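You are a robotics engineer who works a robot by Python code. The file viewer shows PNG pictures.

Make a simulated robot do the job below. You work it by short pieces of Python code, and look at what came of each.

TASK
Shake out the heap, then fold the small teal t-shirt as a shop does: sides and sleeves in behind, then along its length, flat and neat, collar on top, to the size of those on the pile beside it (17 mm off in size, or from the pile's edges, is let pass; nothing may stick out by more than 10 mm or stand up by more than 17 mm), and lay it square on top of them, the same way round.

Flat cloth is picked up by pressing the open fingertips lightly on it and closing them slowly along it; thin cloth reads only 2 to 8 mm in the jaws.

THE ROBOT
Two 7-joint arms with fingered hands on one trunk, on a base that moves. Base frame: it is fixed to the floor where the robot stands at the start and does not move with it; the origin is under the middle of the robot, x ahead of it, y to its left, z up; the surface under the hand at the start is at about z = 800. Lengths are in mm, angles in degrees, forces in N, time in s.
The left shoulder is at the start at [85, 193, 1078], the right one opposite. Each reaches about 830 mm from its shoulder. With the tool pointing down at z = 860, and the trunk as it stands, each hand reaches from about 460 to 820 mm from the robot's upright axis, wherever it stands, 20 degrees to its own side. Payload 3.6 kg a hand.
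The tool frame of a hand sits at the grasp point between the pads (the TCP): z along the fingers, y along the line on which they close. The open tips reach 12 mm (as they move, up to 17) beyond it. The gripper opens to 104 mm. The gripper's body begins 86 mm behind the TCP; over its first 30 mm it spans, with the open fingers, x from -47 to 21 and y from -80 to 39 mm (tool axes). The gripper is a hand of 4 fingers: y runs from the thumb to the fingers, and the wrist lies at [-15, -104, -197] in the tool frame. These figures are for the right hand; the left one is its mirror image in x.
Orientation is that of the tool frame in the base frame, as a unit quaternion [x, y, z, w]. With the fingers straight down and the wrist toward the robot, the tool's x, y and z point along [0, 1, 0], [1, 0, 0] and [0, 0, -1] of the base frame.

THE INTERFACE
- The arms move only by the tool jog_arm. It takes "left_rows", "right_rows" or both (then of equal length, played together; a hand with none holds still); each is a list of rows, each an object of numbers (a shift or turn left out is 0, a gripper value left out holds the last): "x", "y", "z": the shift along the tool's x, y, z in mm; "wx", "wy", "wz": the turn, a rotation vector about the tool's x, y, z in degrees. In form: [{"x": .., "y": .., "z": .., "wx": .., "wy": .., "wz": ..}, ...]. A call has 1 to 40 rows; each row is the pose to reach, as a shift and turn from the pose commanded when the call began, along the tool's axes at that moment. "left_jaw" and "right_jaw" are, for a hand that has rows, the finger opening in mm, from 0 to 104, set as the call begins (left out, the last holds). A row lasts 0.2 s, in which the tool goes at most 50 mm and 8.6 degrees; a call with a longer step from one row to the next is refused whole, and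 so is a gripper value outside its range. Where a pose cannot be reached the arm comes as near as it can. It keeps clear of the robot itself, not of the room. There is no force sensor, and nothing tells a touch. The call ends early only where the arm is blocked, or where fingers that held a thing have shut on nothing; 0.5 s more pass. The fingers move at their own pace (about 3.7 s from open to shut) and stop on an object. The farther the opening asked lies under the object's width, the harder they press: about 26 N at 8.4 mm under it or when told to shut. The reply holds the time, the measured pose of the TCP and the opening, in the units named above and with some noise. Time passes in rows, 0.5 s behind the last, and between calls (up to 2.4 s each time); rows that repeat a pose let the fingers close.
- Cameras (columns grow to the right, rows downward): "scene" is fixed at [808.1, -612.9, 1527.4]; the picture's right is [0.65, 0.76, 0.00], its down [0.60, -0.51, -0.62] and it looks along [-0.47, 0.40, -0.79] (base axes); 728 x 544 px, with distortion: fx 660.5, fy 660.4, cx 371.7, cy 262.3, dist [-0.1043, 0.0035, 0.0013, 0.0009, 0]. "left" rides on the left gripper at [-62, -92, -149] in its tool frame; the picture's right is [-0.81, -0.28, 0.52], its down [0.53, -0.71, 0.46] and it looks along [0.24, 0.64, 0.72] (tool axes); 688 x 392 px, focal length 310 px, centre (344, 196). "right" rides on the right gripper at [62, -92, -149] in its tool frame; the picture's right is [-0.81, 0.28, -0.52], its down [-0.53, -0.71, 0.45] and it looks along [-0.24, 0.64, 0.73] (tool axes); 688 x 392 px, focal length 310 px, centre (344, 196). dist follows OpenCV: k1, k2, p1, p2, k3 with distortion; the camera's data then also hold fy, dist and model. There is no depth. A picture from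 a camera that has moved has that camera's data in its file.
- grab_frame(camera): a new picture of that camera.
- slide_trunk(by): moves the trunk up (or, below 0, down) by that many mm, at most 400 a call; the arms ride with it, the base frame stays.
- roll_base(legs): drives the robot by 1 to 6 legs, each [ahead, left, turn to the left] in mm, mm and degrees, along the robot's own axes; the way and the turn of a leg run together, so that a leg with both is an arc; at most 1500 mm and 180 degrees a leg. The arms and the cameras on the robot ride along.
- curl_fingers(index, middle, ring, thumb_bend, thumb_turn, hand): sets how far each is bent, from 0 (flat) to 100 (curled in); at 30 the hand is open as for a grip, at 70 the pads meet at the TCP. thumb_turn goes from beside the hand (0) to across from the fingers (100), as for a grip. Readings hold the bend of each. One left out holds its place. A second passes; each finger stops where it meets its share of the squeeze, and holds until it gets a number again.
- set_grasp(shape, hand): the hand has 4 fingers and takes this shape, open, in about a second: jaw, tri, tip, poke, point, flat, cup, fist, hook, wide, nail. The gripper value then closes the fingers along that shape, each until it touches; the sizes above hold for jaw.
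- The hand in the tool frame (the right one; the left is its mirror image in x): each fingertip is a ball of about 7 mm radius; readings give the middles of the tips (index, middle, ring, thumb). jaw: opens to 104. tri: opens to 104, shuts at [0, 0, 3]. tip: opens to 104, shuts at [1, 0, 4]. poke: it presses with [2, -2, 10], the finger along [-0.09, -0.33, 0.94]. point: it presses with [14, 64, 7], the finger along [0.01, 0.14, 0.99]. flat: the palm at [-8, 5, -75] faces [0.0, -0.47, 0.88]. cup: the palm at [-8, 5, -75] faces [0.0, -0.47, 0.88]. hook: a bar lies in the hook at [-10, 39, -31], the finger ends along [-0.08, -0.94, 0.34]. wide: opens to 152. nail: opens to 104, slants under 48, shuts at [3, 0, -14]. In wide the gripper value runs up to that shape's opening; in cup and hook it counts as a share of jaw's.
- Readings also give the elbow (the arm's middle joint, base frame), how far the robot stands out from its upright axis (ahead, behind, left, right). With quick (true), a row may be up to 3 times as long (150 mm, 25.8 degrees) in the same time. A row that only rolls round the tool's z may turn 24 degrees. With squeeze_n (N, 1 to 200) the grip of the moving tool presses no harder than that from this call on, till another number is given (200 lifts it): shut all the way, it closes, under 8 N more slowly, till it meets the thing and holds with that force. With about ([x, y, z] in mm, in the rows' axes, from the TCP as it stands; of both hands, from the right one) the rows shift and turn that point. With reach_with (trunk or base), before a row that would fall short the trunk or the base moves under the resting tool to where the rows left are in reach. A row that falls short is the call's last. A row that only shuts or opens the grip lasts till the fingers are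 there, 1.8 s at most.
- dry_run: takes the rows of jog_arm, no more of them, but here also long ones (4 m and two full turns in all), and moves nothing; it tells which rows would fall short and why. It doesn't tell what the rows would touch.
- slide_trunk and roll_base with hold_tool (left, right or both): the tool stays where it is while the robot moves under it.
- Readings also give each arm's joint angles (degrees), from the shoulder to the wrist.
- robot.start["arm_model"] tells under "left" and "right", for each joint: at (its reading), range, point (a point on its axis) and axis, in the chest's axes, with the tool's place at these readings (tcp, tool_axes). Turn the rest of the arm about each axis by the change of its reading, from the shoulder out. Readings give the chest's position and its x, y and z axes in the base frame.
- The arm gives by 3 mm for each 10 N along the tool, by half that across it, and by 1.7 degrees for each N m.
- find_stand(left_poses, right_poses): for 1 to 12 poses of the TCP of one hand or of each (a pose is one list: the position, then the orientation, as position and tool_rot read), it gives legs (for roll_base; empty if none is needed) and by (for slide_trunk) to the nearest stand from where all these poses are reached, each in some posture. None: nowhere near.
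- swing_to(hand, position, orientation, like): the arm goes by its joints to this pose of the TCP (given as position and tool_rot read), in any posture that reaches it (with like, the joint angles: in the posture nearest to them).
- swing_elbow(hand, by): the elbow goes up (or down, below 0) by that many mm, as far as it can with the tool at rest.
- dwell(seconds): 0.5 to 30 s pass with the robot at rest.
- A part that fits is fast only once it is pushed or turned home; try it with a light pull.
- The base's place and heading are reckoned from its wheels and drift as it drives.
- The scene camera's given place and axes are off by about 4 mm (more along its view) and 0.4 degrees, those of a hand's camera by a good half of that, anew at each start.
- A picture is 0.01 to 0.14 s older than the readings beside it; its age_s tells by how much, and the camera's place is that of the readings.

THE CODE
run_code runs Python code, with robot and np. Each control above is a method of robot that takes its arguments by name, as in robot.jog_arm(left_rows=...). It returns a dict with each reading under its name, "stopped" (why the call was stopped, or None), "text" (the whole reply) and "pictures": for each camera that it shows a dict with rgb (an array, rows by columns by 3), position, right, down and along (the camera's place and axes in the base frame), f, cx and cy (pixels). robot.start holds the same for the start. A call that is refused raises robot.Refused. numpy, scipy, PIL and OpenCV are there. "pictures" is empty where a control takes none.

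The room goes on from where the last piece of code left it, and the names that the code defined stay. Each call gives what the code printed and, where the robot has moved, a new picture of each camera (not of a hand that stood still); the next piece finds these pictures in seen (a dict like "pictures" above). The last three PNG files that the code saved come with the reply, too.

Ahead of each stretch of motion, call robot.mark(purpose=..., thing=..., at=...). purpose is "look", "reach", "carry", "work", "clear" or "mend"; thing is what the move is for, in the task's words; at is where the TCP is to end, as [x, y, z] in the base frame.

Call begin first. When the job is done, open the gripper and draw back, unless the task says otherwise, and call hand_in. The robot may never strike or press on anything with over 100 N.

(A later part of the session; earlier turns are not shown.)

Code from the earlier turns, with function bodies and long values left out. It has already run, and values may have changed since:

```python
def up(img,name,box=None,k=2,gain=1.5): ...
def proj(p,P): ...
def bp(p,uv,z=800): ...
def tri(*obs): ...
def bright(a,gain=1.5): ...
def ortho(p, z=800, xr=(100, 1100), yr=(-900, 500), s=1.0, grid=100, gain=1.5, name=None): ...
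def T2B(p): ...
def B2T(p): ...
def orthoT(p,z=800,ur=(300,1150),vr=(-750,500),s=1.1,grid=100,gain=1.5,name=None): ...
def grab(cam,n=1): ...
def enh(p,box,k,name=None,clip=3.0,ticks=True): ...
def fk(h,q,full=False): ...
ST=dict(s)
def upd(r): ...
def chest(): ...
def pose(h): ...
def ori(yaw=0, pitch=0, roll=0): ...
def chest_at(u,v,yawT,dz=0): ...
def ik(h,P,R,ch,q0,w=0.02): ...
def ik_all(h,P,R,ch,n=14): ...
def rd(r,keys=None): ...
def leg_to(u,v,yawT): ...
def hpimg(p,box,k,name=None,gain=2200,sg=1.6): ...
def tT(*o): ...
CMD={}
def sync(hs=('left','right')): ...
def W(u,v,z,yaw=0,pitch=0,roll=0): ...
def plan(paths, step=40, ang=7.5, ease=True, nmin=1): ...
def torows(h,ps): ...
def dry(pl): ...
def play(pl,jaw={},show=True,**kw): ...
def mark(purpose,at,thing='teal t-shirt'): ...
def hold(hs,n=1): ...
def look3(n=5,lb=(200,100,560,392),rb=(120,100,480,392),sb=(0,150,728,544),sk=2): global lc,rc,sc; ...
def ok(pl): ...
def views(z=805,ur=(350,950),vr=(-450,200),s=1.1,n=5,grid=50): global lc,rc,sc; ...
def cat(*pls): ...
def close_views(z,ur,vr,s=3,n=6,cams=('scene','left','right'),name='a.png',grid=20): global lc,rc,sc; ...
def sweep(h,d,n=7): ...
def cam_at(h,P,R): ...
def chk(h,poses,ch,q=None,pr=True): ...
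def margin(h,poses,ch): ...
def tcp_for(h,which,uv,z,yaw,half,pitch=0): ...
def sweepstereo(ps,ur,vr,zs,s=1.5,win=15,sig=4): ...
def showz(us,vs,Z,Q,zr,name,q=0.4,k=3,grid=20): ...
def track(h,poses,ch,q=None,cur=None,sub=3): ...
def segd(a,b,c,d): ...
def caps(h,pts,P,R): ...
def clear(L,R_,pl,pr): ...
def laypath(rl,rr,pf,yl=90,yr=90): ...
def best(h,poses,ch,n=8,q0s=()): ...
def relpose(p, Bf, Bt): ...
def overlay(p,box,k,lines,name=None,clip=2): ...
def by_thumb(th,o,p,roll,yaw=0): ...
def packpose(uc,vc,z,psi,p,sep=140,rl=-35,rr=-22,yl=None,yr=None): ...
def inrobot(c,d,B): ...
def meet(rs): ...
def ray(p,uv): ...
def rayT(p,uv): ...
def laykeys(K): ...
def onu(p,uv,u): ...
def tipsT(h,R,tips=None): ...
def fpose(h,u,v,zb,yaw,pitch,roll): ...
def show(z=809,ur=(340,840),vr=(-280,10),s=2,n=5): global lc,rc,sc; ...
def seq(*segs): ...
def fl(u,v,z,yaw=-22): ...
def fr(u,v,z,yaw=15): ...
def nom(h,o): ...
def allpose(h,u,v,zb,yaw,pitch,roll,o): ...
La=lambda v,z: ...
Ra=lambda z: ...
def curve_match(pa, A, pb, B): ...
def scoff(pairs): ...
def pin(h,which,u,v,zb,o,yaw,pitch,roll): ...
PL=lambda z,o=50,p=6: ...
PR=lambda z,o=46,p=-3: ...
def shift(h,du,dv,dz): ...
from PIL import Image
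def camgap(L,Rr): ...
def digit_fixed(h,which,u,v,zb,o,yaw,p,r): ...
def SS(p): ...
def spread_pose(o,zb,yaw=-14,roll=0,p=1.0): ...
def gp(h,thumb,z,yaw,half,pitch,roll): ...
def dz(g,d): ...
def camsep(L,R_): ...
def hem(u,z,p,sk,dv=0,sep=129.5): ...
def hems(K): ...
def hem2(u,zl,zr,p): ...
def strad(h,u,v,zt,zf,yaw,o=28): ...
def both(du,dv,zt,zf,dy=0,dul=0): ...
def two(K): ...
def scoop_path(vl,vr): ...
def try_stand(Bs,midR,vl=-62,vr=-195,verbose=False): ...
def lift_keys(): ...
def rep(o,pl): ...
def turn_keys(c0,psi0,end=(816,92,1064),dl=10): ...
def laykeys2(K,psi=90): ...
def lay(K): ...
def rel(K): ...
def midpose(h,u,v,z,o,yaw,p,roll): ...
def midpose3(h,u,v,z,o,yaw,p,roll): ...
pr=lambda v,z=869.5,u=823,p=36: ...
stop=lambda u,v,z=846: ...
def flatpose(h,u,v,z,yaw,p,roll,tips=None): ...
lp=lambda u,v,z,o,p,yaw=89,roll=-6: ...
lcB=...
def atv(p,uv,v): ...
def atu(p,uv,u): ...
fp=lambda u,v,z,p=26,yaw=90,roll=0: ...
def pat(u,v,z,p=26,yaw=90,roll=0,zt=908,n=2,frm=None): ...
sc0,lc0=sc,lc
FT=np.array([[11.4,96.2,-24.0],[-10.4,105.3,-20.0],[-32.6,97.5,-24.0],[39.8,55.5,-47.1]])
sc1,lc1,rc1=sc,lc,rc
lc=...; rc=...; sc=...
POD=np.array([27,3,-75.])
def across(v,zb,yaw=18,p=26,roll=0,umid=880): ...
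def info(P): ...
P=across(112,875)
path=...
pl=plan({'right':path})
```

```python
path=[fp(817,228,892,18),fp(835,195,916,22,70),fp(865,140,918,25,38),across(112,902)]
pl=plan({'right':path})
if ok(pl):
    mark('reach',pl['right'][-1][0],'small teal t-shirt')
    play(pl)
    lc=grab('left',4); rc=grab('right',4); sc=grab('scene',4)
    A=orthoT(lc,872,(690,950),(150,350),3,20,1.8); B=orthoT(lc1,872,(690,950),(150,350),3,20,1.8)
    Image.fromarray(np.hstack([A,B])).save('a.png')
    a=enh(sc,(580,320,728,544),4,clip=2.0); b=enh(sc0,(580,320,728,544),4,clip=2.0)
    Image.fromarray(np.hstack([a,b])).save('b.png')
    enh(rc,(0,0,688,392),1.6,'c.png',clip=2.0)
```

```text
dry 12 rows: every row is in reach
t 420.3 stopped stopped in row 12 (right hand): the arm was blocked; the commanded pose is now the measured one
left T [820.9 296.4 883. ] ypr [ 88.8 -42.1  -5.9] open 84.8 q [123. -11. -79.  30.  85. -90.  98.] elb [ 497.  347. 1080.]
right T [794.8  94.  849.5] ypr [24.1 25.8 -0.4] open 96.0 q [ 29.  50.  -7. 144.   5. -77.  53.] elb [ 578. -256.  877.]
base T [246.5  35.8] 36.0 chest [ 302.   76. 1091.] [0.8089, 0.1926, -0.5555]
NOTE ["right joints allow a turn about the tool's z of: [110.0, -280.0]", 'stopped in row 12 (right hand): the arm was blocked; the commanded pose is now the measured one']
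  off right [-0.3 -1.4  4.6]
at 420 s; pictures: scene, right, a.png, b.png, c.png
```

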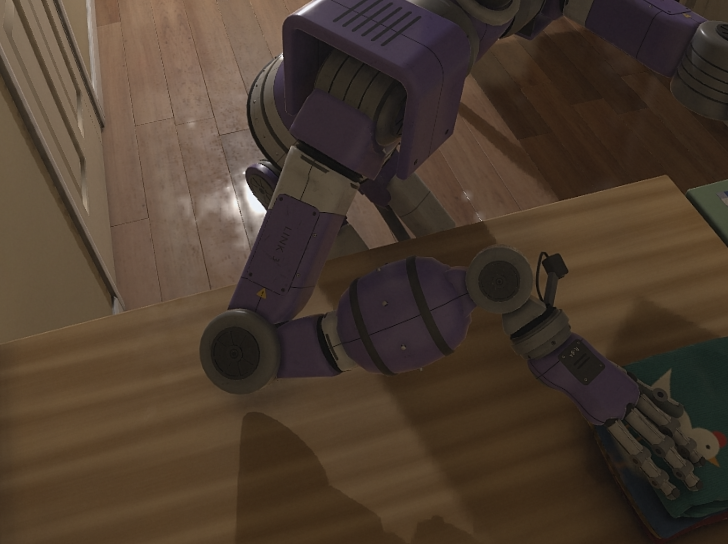

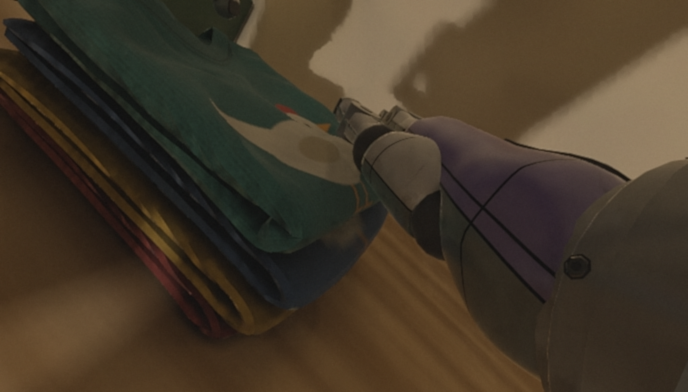

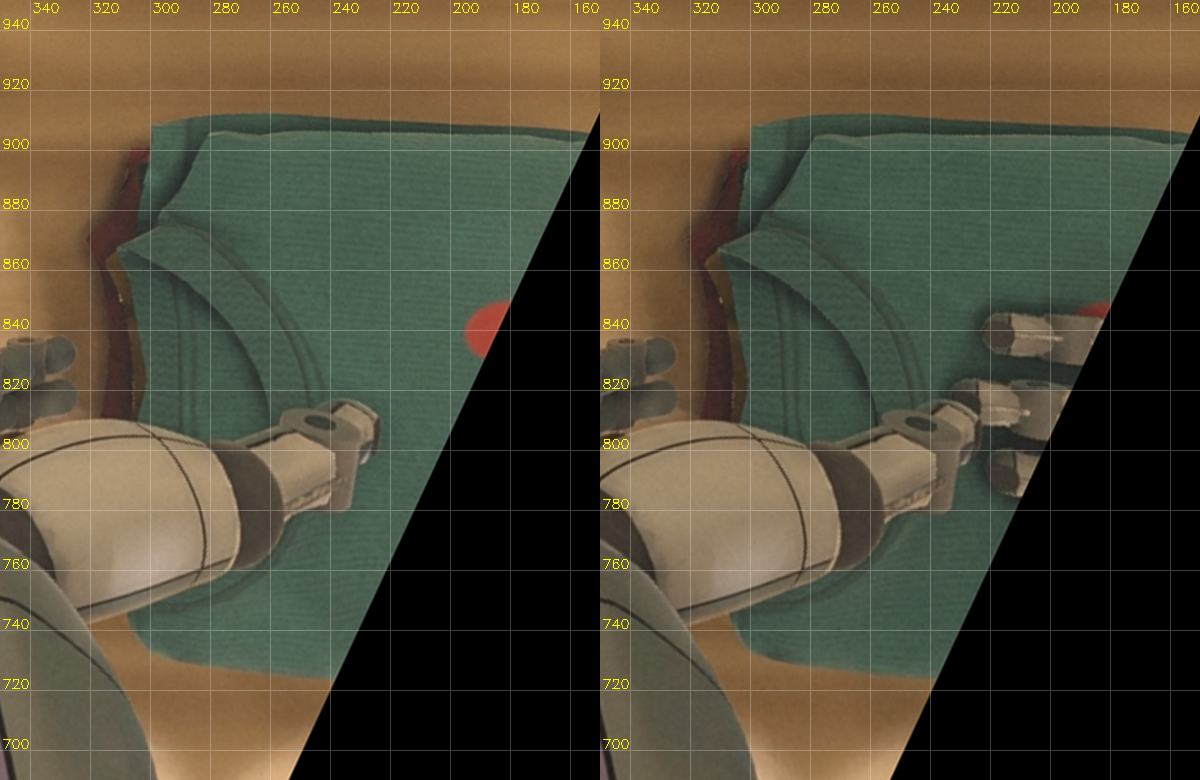

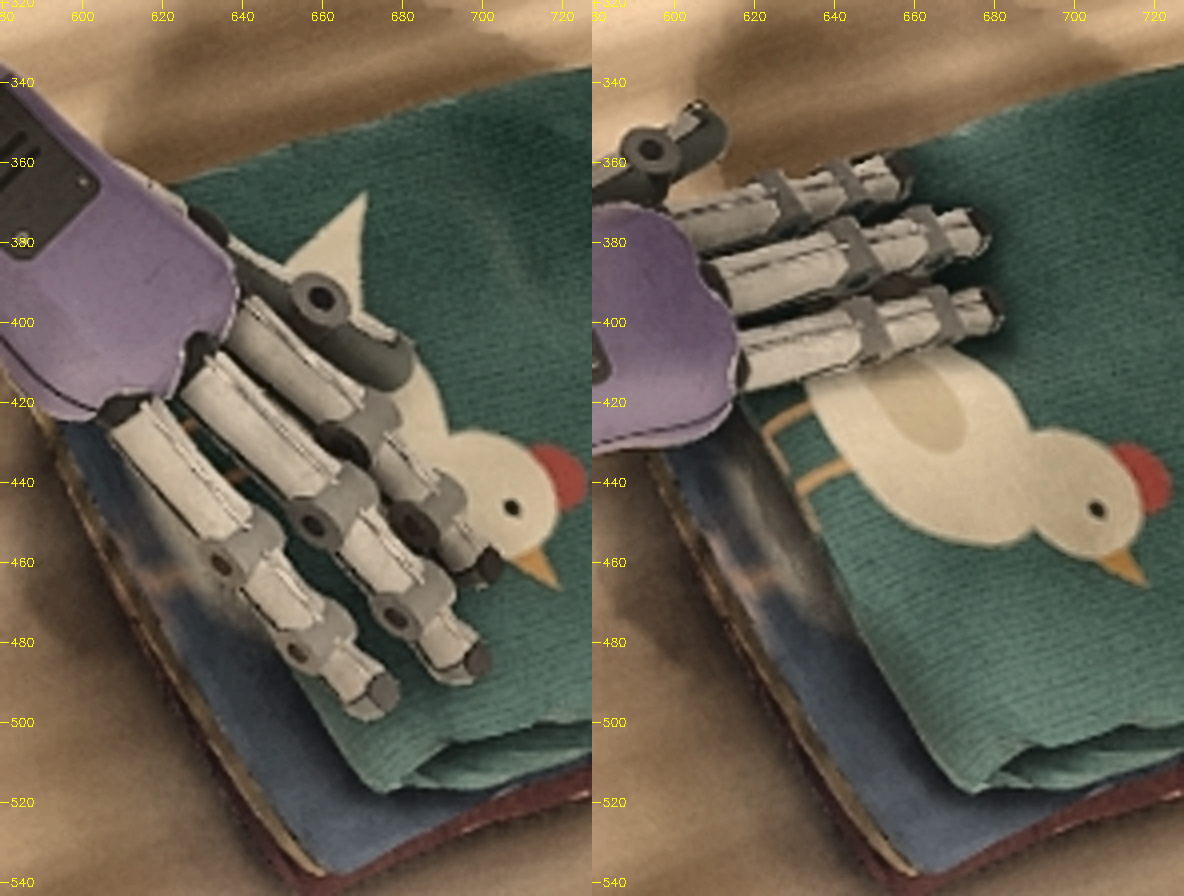

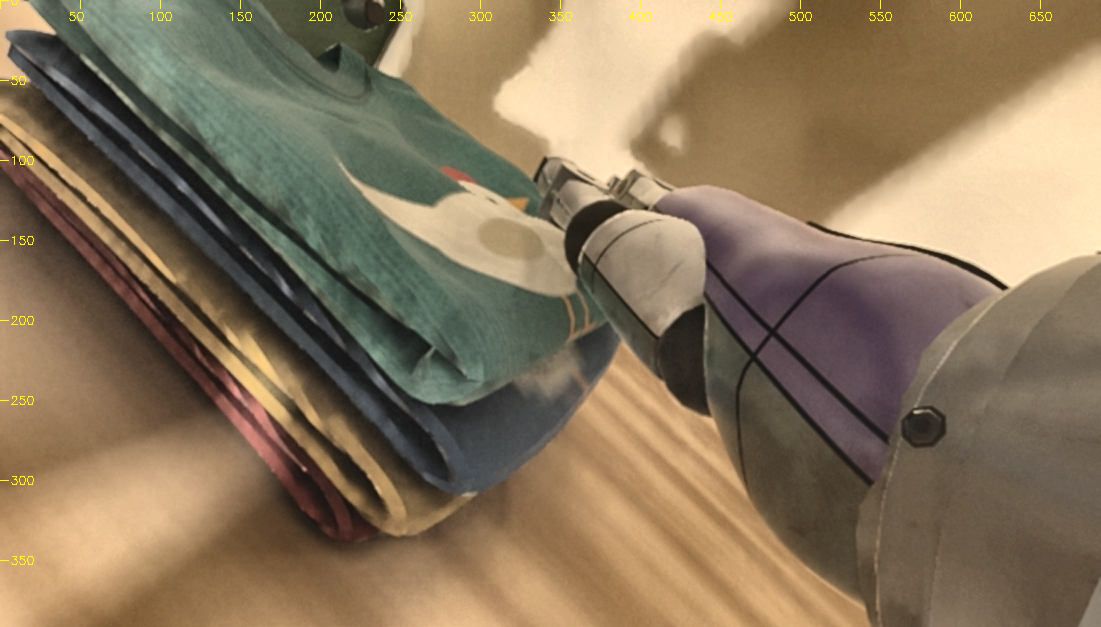

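```python
print(B2T(CMD['right'][0]).round(1))
pl=plan({'right':[W(797,92,875,34,25,0),W(806,88,915,60,23,0),W(816,92,935,90,22,0)]})
if ok(pl):
    mark('reach',pl['right'][-1][0],'small teal t-shirt')
    play(pl)
    r=robot.set_grasp(shape='jaw',hand='right'); upd(r); print(r['stopped'],ST['right_opening'],ST['right_fingertips'])
    print((tipsT('right',pose('right')[1])+B2T(pose('right')[0])).round(1))
    lc=grab('left',4); rc=grab('right',4); sc=grab('scene',4)
    A=orthoT(SS(sc),872,(690,950),(50,250),3,20,1.8); B=orthoT(rc,872,(690,950),(50,250),3,20,1.8)
    Image.fromarray(np.hstack([A,B])).save('a.png')
```

```text
[794.8  94.  849.5]
dry 10 rows: every row is in reach
t 422.8 stopped None
left T [820.9 296.4 883.2] ypr [ 88.9 -42.   -5.9] open 84.8 q [123. -11. -79.  30.  85. -90.  98.] elb [ 497.  347. 1080.]
right T [816.5  91.8 934.7] ypr [90.3 21.7  0. ] open 96.0 q [ 12.  97.  16. 107. 144. -41. -62.] elb [ 644. -295. 1115.]
base T [246.5  35.8] 36.0 chest [ 301.   76. 1091.] [0.809, 0.1926, -0.5554]
NOTE ["right joints allow a turn about the tool's z of: [10.0, -140.0]"]
None 97.0 [[5.7, 59.1, 2.4], [-11.2, 60.5, 3.7], [-28.0, 62.1, -0.3], [8.3, -54.3, 2.3]]
[[810.1 147.6 954.5]
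 [827.  149.5 953.8]
 [843.8 149.6 958.1]
 [808.1  42.3 912.4]]
at 424 s; pictures: scene, right, a.png
```

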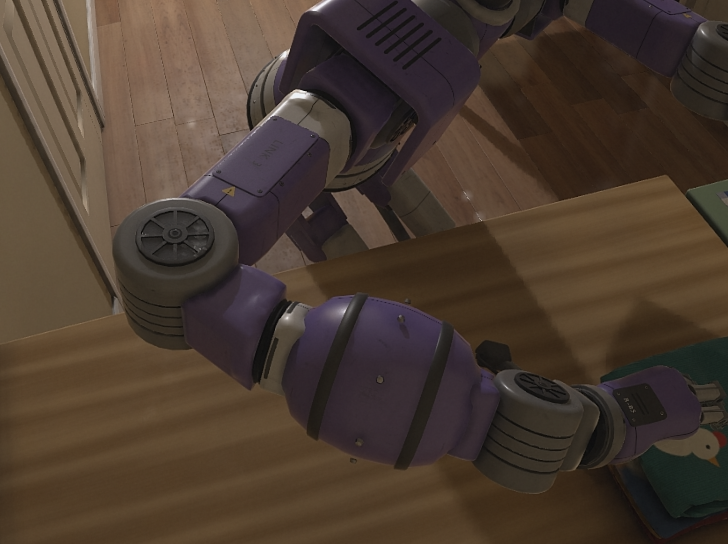

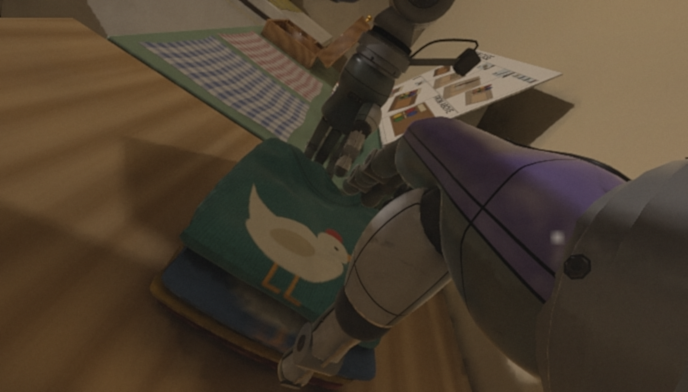

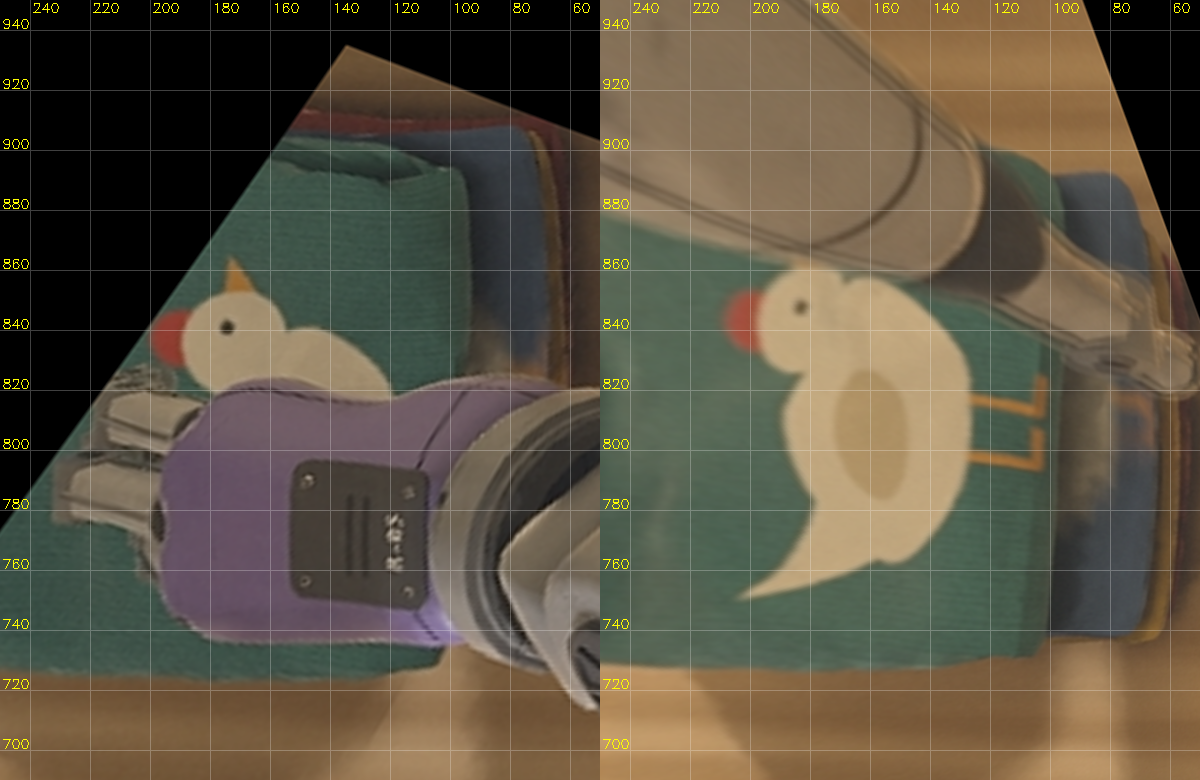

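```python
tp=lambda u,v,zb,o,p=25,yaw=90,roll=0: pin('right','thumb',u,v,zb,o,yaw,p,roll)
K=[tp(813,52,900,88,23),tp(811,72,880,58,24),tp(810,84,865,38,25),tp(810,87,860.5,36,25)]
pl=plan({'right':K},step=6,ang=3)
print(len(pl['right']))
if ok(pl):
    mark('reach',pl['right'][-1][0],'small teal t-shirt')
    play(pl,{'right':36})
    print(B2T(CMD['right'][0]).round(1),ST['right_fingertips']); print((tipsT('right',pose('right')[1])+B2T(pose('right')[0])).round(1))
    rc=grab('right',4)
    enh(rc,(180,100,520,392),3,'c.png',clip=3.0)
```

```text
11
dry 11 rows: every row is in reach
t 428.5 stopped None
left T [821.  296.5 883.2] ypr [ 88.9 -42.   -5.9] open 84.8 q [123. -11. -79.  30.  85. -89.  98.] elb [ 497.  347. 1080.]
right T [810.5 108.6 881.9] ypr [90.3 24.8  0.3] open 35.8 q [-11.  98.  28. 107. 156. -32. -78.] elb [ 655. -285. 1104.]
base T [246.5  35.8] 36.0 chest [ 301.   76. 1092.] [0.8092, 0.1926, -0.555]
NOTE ["right joints allow a turn about the tool's z of: [10.0, -150.0]"]
[810.  108.9 881.3] [[6.4, 25.4, 3.9], [-12.7, 24.4, 4.2], [-27.2, 26.8, 0.5], [0.4, -26.2, 3.6]]
[[804.  133.3 889. ]
 [823.1 132.6 888.3]
 [837.6 133.4 892.6]
 [810.2  86.4 867.7]]
at 428 s; pictures: scene, right, c.png
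```

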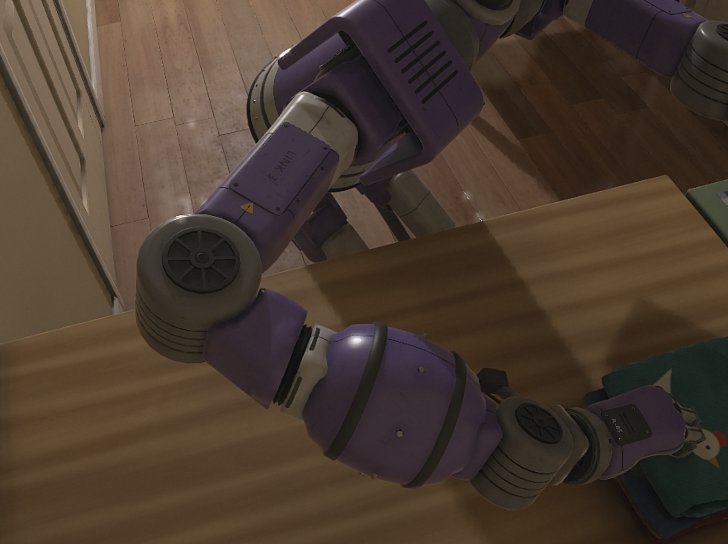

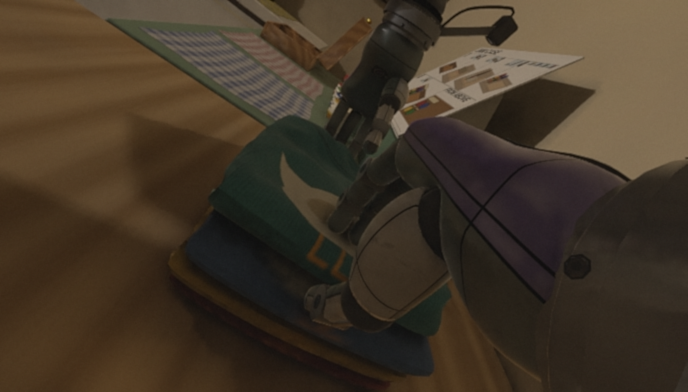

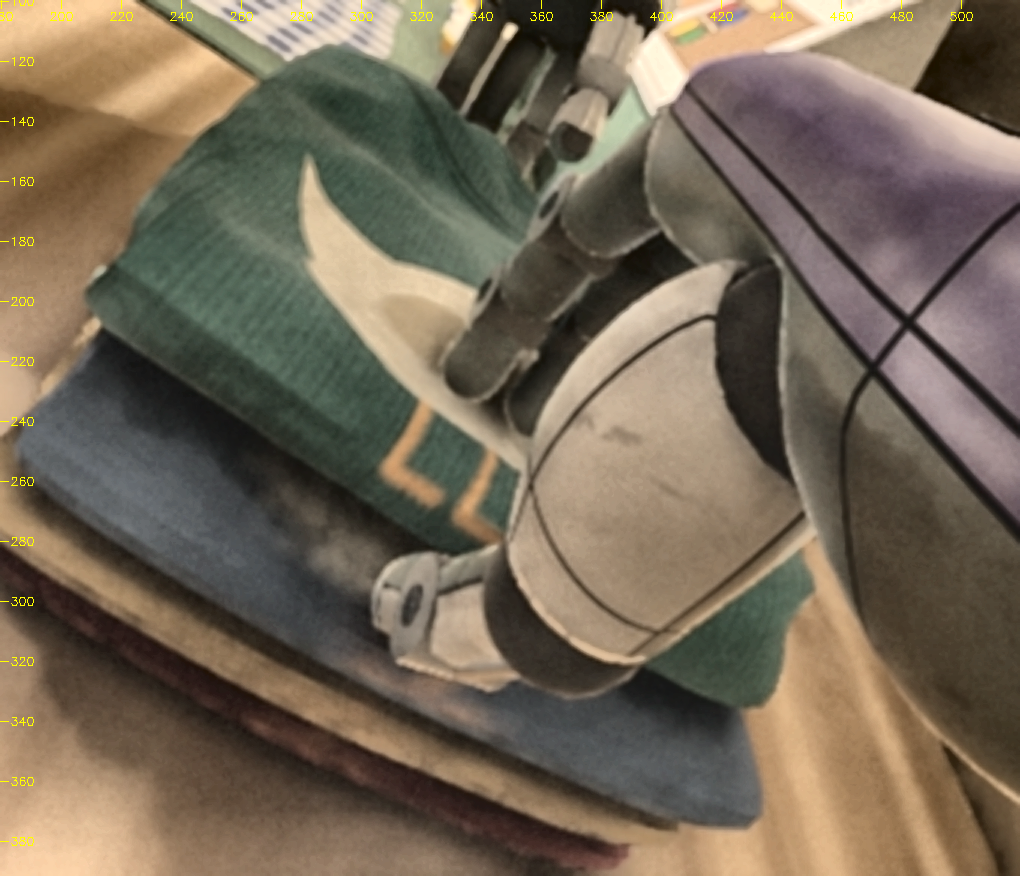

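```python
K=[tp(810,v,zb,o,p) for v,zb,o,p in [(90,859.5,32,26),(94,859.3,26,27),(98,859.3,21,28),(101,859.3,15,28),(103,859.6,10,28),(104,860,7,28),(104,860.5,6,28),(104,860.5,6,28)]]
pl={'right':K}
if ok(pl):
    mark('reach',pl['right'][-1][0],'small teal t-shirt')
    play(pl,{'right':0})
    print(B2T(CMD['right'][0]).round(1),ST['right_fingertips']); print((tipsT('right',pose('right')[1])+B2T(pose('right')[0])).round(1))
    lc=grab('left',4); rc=grab('right',4); sc=grab('scene',4)
    enh(rc,(180,100,520,392),3,'c.png',clip=3.0)
    enh(sc,(580,320,728,544),4,'b.png',clip=2.0)
    orthoT(lc,872,(690,950),(150,350),3,20,1.8,'a.png')
```

```text
dry 8 rows: every row is in reach
t 430.5 stopped None
left T [820.5 296.6 883.3] ypr [ 88.8 -42.1  -5.9] open 84.8 q [123. -11. -79.  30.  85. -90.  98.] elb [ 497.  347. 1079.]
right T [810.  112.8 878.3] ypr [90.1 28.1 -0.2] open 0.0 q [-17.  97.  33. 107. 161. -31. -84.] elb [ 653. -287. 1094.]
base T [246.5  35.8] 36.0 chest [ 301.   76. 1090.] [0.8087, 0.1925, -0.5558]
NOTE ["right joints allow a turn about the tool's z of: [10.0, -140.0]"]
  off right [0.  0.8 2.9]
[810.  112.  875.4] [[3.9, 7.2, 5.1], [-10.4, 5.2, 5.6], [-28.3, 1.2, -1.0], [-0.4, -8.4, 5.0]]
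[[806.1 121.5 877.2]
 [820.4 120.  875.9]
 [838.3 113.4 879.9]
 [810.4 107.7 869.9]]
at 431 s; pictures: scene, right, c.png, b.png, a.png
```

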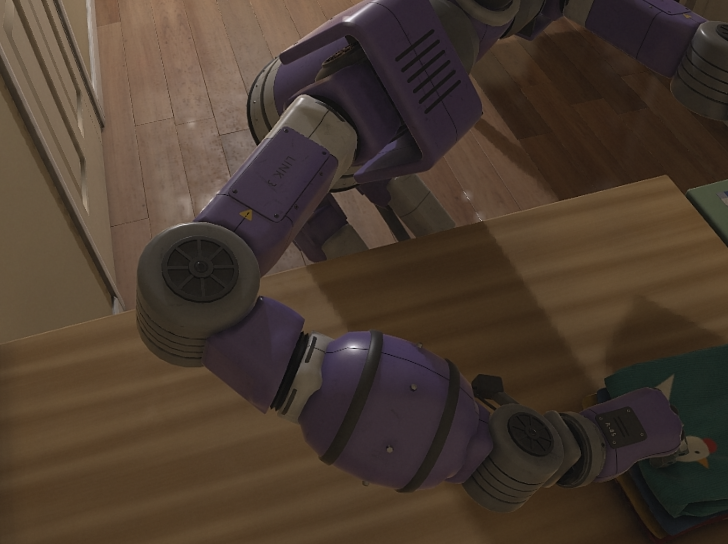

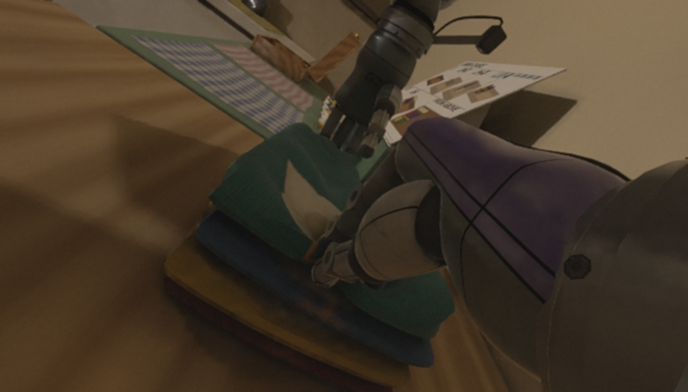

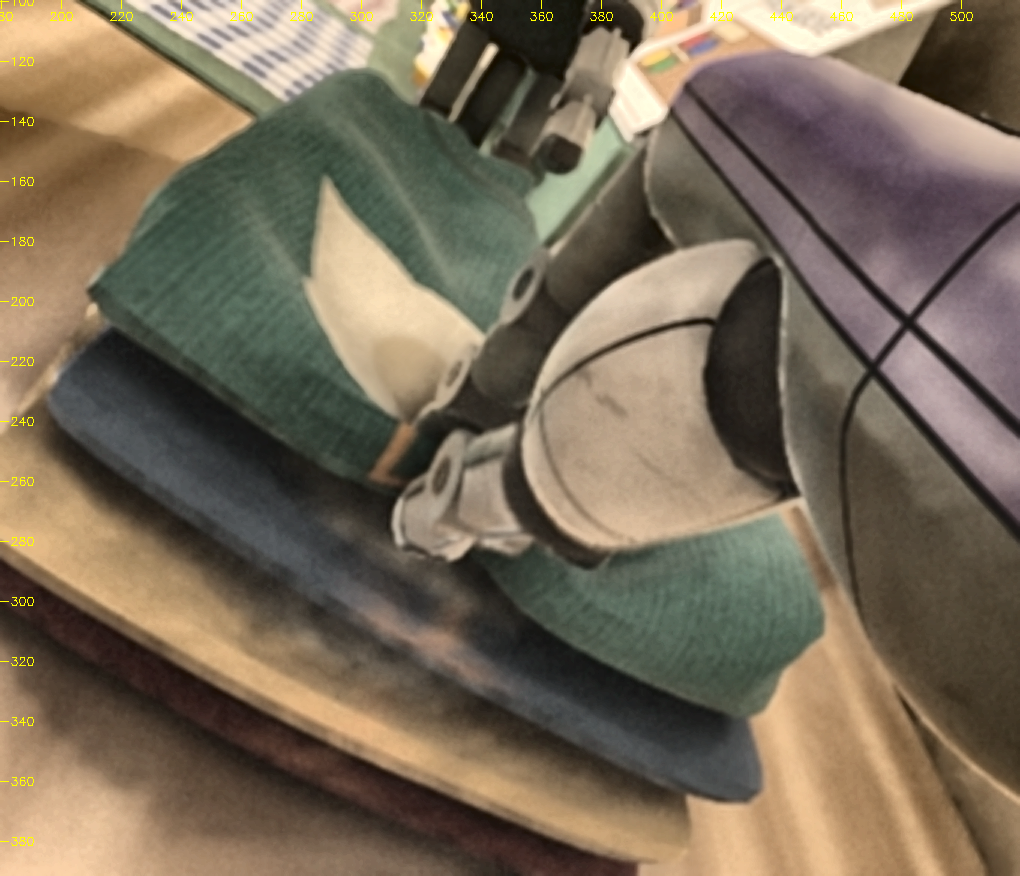

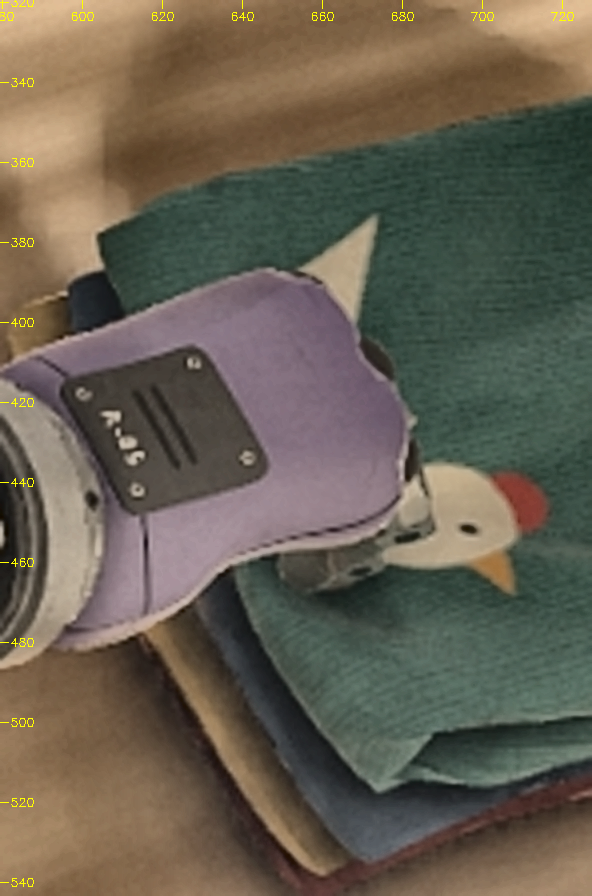

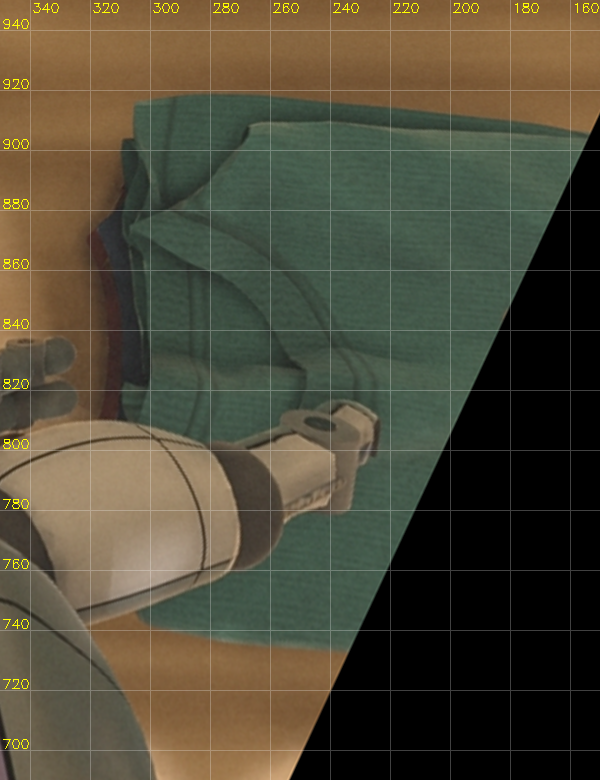

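```python
pl=plan({'right':[shift('right',0,-1,8),shift('right',0,-10,10),shift('right',0,-24,10)]},step=7)
if ok(pl):
    mark('work',pl['right'][-1][0],'small teal t-shirt')
    play(pl)
    print(B2T(CMD['right'][0]).round(1),ST['right_fingertips']); print((tipsT('right',pose('right')[1])+B2T(pose('right')[0])).round(1))
    lc=grab('left',4); rc=grab('right',4); sc=grab('scene',4)
    enh(rc,(180,100,520,392),3,'c.png',clip=3.0)
    enh(sc,(560,320,728,544),4,'b.png',clip=2.0)
    orthoT(lc,872,(690,950),(150,350),3,20,1.8,'a.png')
```

```text
dry 6 rows: every row is in reach
t 432.4 stopped None
left T [820.9 296.7 883.1] ypr [ 88.8 -42.1  -5.9] open 84.8 q [123. -11. -79.  30.  85. -90.  98.] elb [ 497.  347. 1079.]
right T [810.2  88.4 885.2] ypr [90.  28.  -0.2] open 0.0 q [-11.  90.  32. 107. 151. -36. -77.] elb [ 634. -305. 1075.]
base T [246.5  35.8] 36.0 chest [ 302.   76. 1090.] [0.8085, 0.1924, -0.5561]
NOTE ["right joints allow a turn about the tool's z of: [20.0, -140.0]"]
[810.   88.  885.4] [[6.8, 7.0, 4.4], [-10.8, 3.5, 4.7], [-27.9, -0.9, -0.1], [2.5, -6.9, 4.8]]
[[803.4  96.7 884.6]
 [821.   93.7 882.7]
 [838.1  87.5 885. ]
 [807.7  84.6 877.7]]
at 432 s; pictures: scene, right, c.png, b.png, a.png
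```

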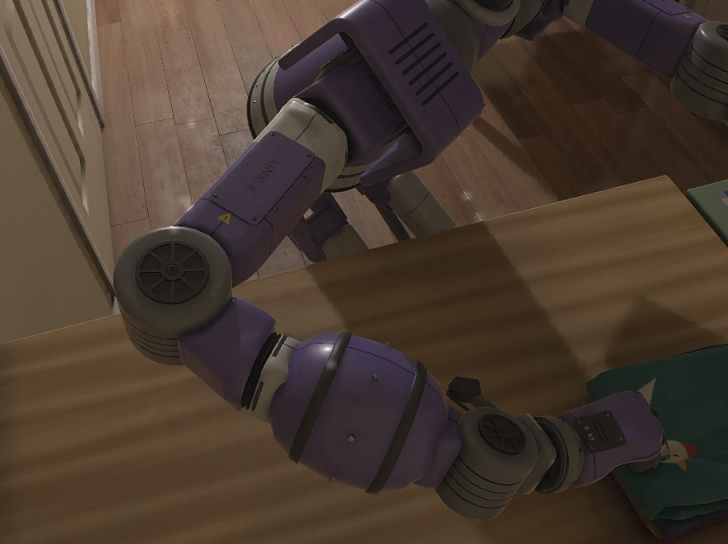

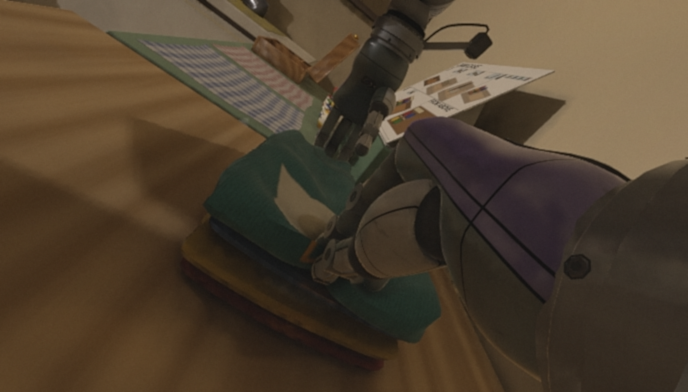

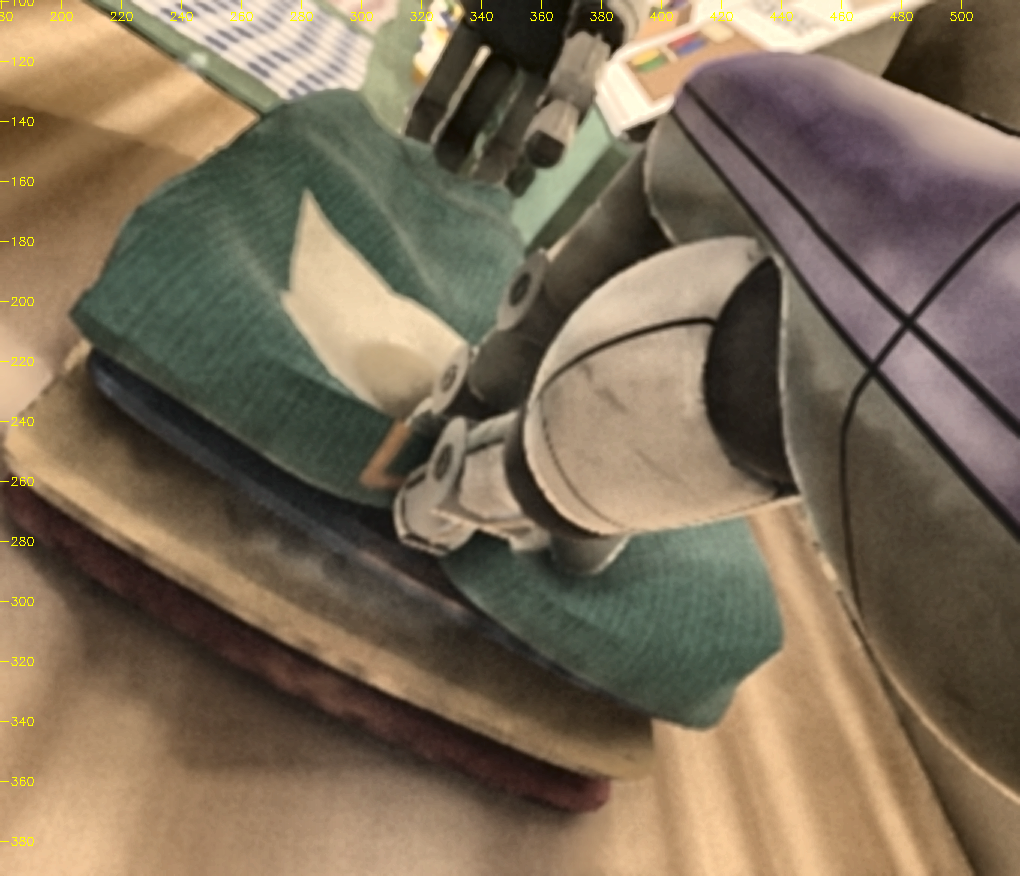

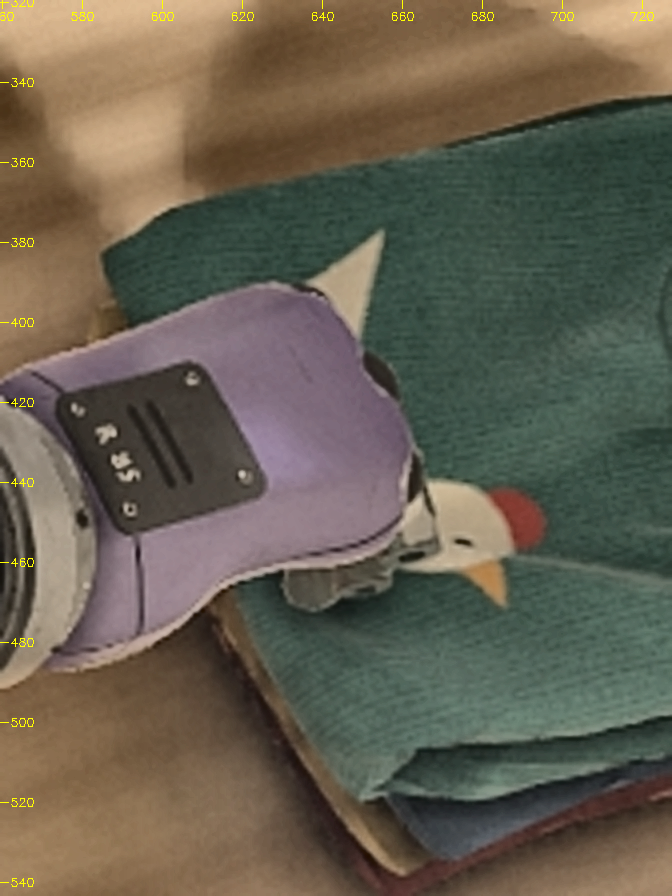

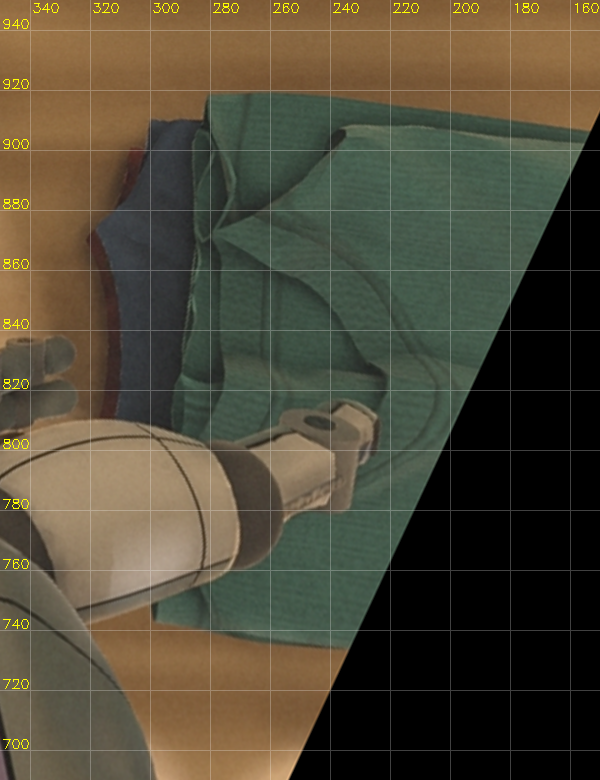

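```python
c=B2T(CMD['right'][0])
pl=plan({'right':[W(c[0]+7,c[1]-6,c[2]-1,94,28,0)]},step=3,ang=2)
if ok(pl):
    mark('work',pl['right'][-1][0],'small teal t-shirt')
    play(pl,show=False)
    lc=grab('left',3); sc=grab('scene',3)
    A=orthoT(lc,872,(690,950),(150,350),3,20,1.8)
    c=B2T(CMD['right'][0])
    pl=plan({'right':[W(c[0],c[1]-1,c[2]-1,94,28,0),W(c[0],c[1]-4,c[2]+1,94,27,0),W(c[0]-2,c[1]-12,c[2]+10,93,22,0),W(c[0]-3,c[1]-16,c[2]+18,92,16,0)]},step=3,ang=2,ease=False)
    if ok(pl):
        mark('clear',pl['right'][-1][0],'small teal t-shirt')
        play(pl,{'right':50})
        print((tipsT('right',pose('right')[1])+B2T(pose('right')[0])).round(1))
        lc=grab('left',4); rc=grab('right',4); sc=grab('scene',4)
        enh(rc,(180,80,520,392),3,'c.png',clip=3.0)
        enh(sc,(560,320,728,544),4,'b.png',clip=2.0)
        B=orthoT(lc,872,(690,950),(150,350),3,20,1.8)
        Image.fromarray(np.hstack([B,A])).save('a.png')
```

```text
dry 5 rows: every row is in reach
NOTE ["right joints allow a turn about the tool's z of: [20.0, -130.0]"]
dry 9 rows: every row is in reach
t 436.0 stopped None
left T [820.9 296.7 883.1] ypr [ 88.8 -42.1  -5.9] open 84.8 q [123. -11. -79.  30.  85. -90.  98.] elb [ 497.  347. 1079.]
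right T [814.6  65.4 902.2] ypr [92.1 15.9 -0.1] open 50.1 q [ -4.  92.  34. 106. 133. -48. -57.] elb [ 640. -301. 1087.]
base T [246.5  35.8] 36.0 chest [ 302.   76. 1090.] [0.8085, 0.1924, -0.5561]
NOTE ["right joints allow a turn about the tool's z of: [220.0, -140.0]"]
[[806.9  96.4 907.3]
 [824.2  97.8 908. ]
 [840.6  98.2 911.9]
 [816.1  34.4 890.1]]
at 436 s; pictures: scene, right, c.png, b.png, a.png
```

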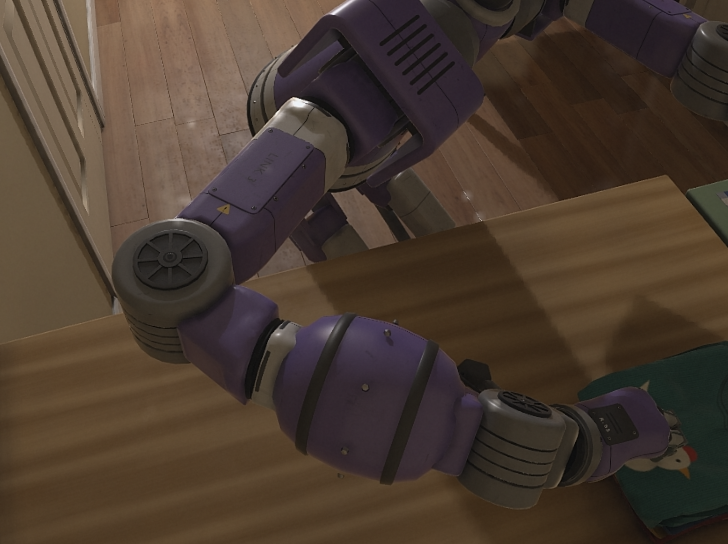

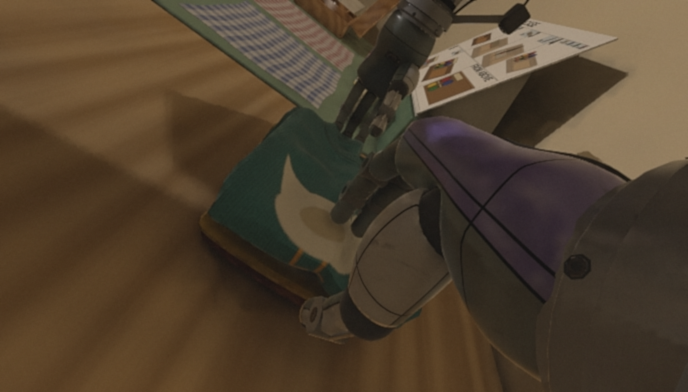

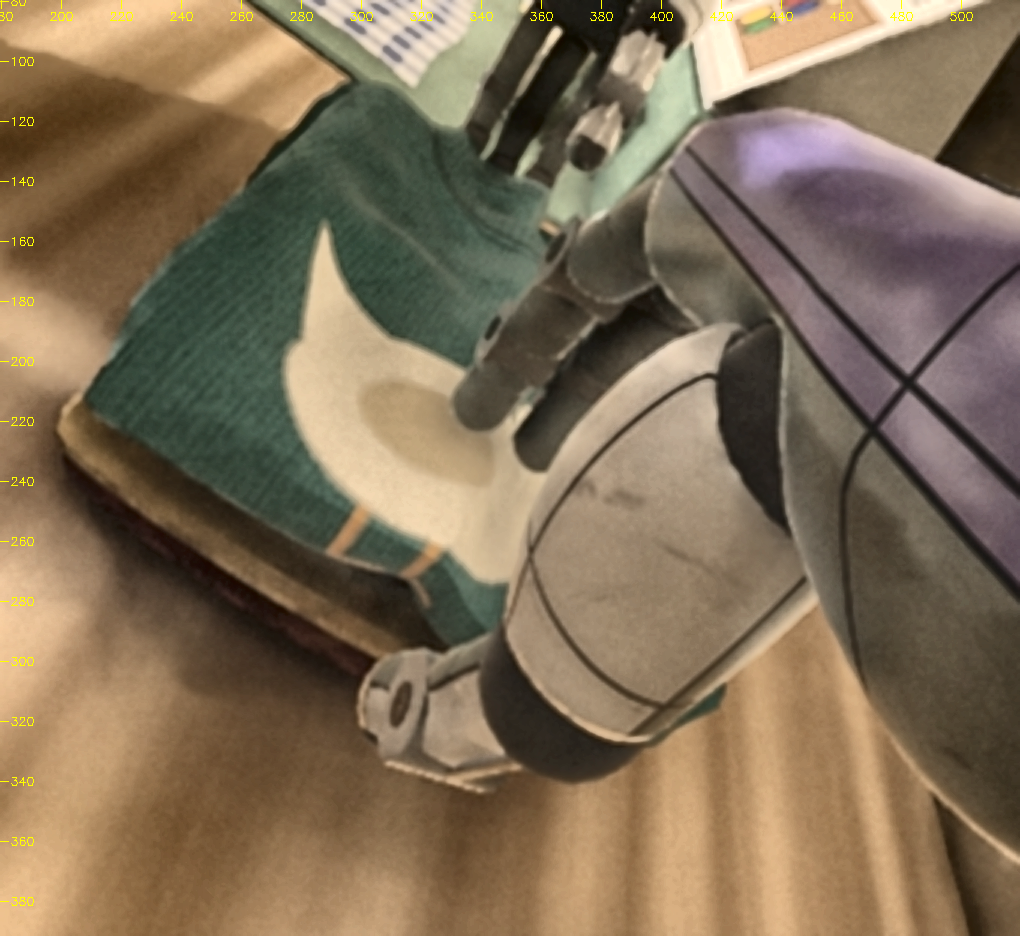

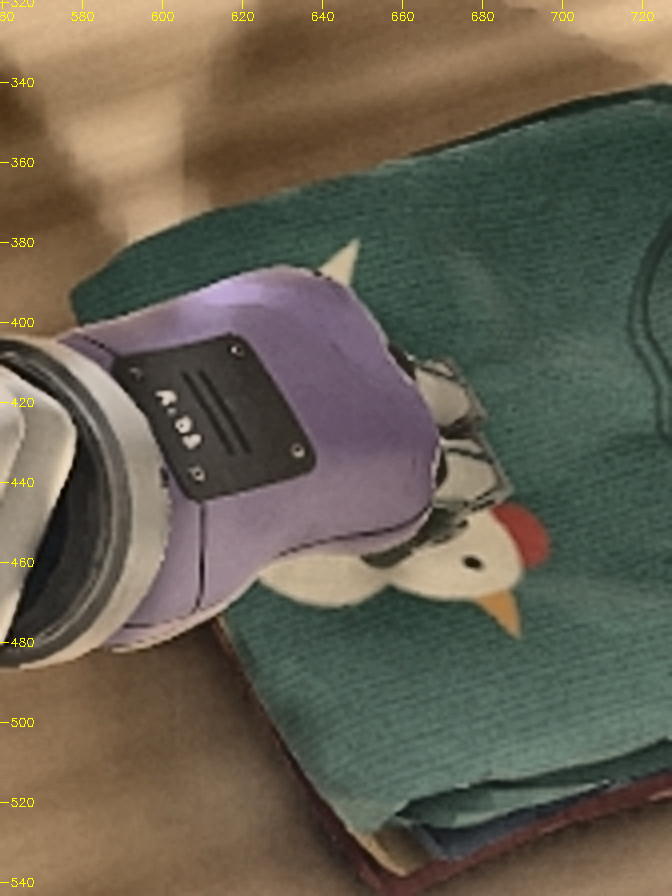

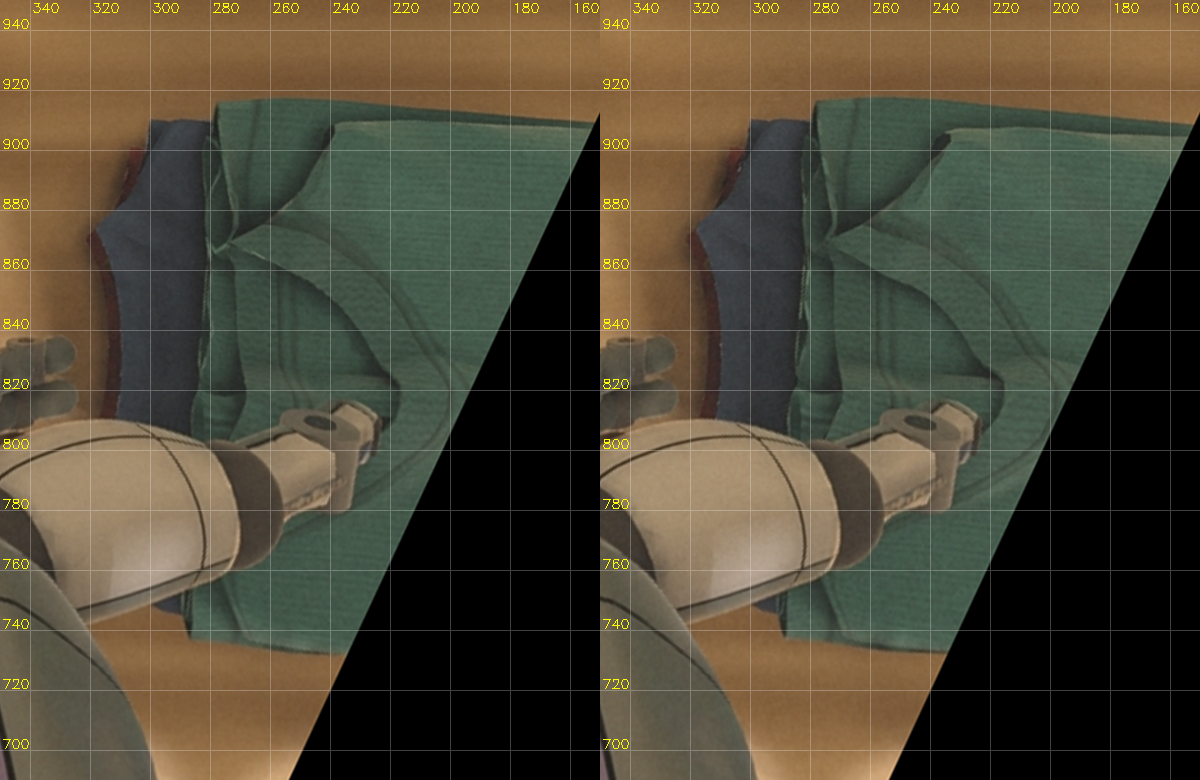

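```python
lcA=lc
pl=plan({'left':[lp(812,337,864,76,-38),lp(814,322,886,58,-30),lp(815,286,885,34,-24)]},step=11,ang=3)
print(len(pl['left']),camsep(pl['left'][-1],CMD['right']))
if ok(pl):
    mark('reach',pl['left'][-1][0],'small teal t-shirt')
    play(pl,{'left':34})
    print((tipsT('left',CMD['left'][1])+B2T(pose('left')[0])).round(1))
    lc=grab('left',4)
    enh(lcA,(300,170,520,370),5,'a.png',clip=3.0)
    enh(lc,(300,170,520,370),5,'b.png',clip=3.0)
    orthoT(lc,876,(690,950),(130,350),3,20,1.8,'c.png')
```

```text
8 334
dry 8 rows: every row is in reach
t 438.2 stopped None
left T [824.  264.7 898.5] ypr [ 88.8 -23.9  -6.1] open 33.1 q [127. -17. -86.  38.  75. -94. 110.] elb [ 506.  315. 1097.]
right T [814.5  65.5 902.2] ypr [92.2 15.9 -0.1] open 50.1 q [ -4.  92.  34. 106. 133. -48. -58.] elb [ 640. -301. 1088.]
base T [246.5  35.8] 36.0 chest [ 301.   76. 1090.] [0.8086, 0.1924, -0.5561]
NOTE ["left joints allow a turn about the tool's z of: [150.0, 0.0]"]
[[830.7 284.4 886.1]
 [814.4 284.  883.4]
 [797.1 286.4 884.8]
 [823.7 241.5 906.4]]
at 438 s; pictures: scene, left, a.png, b.png, c.png
```

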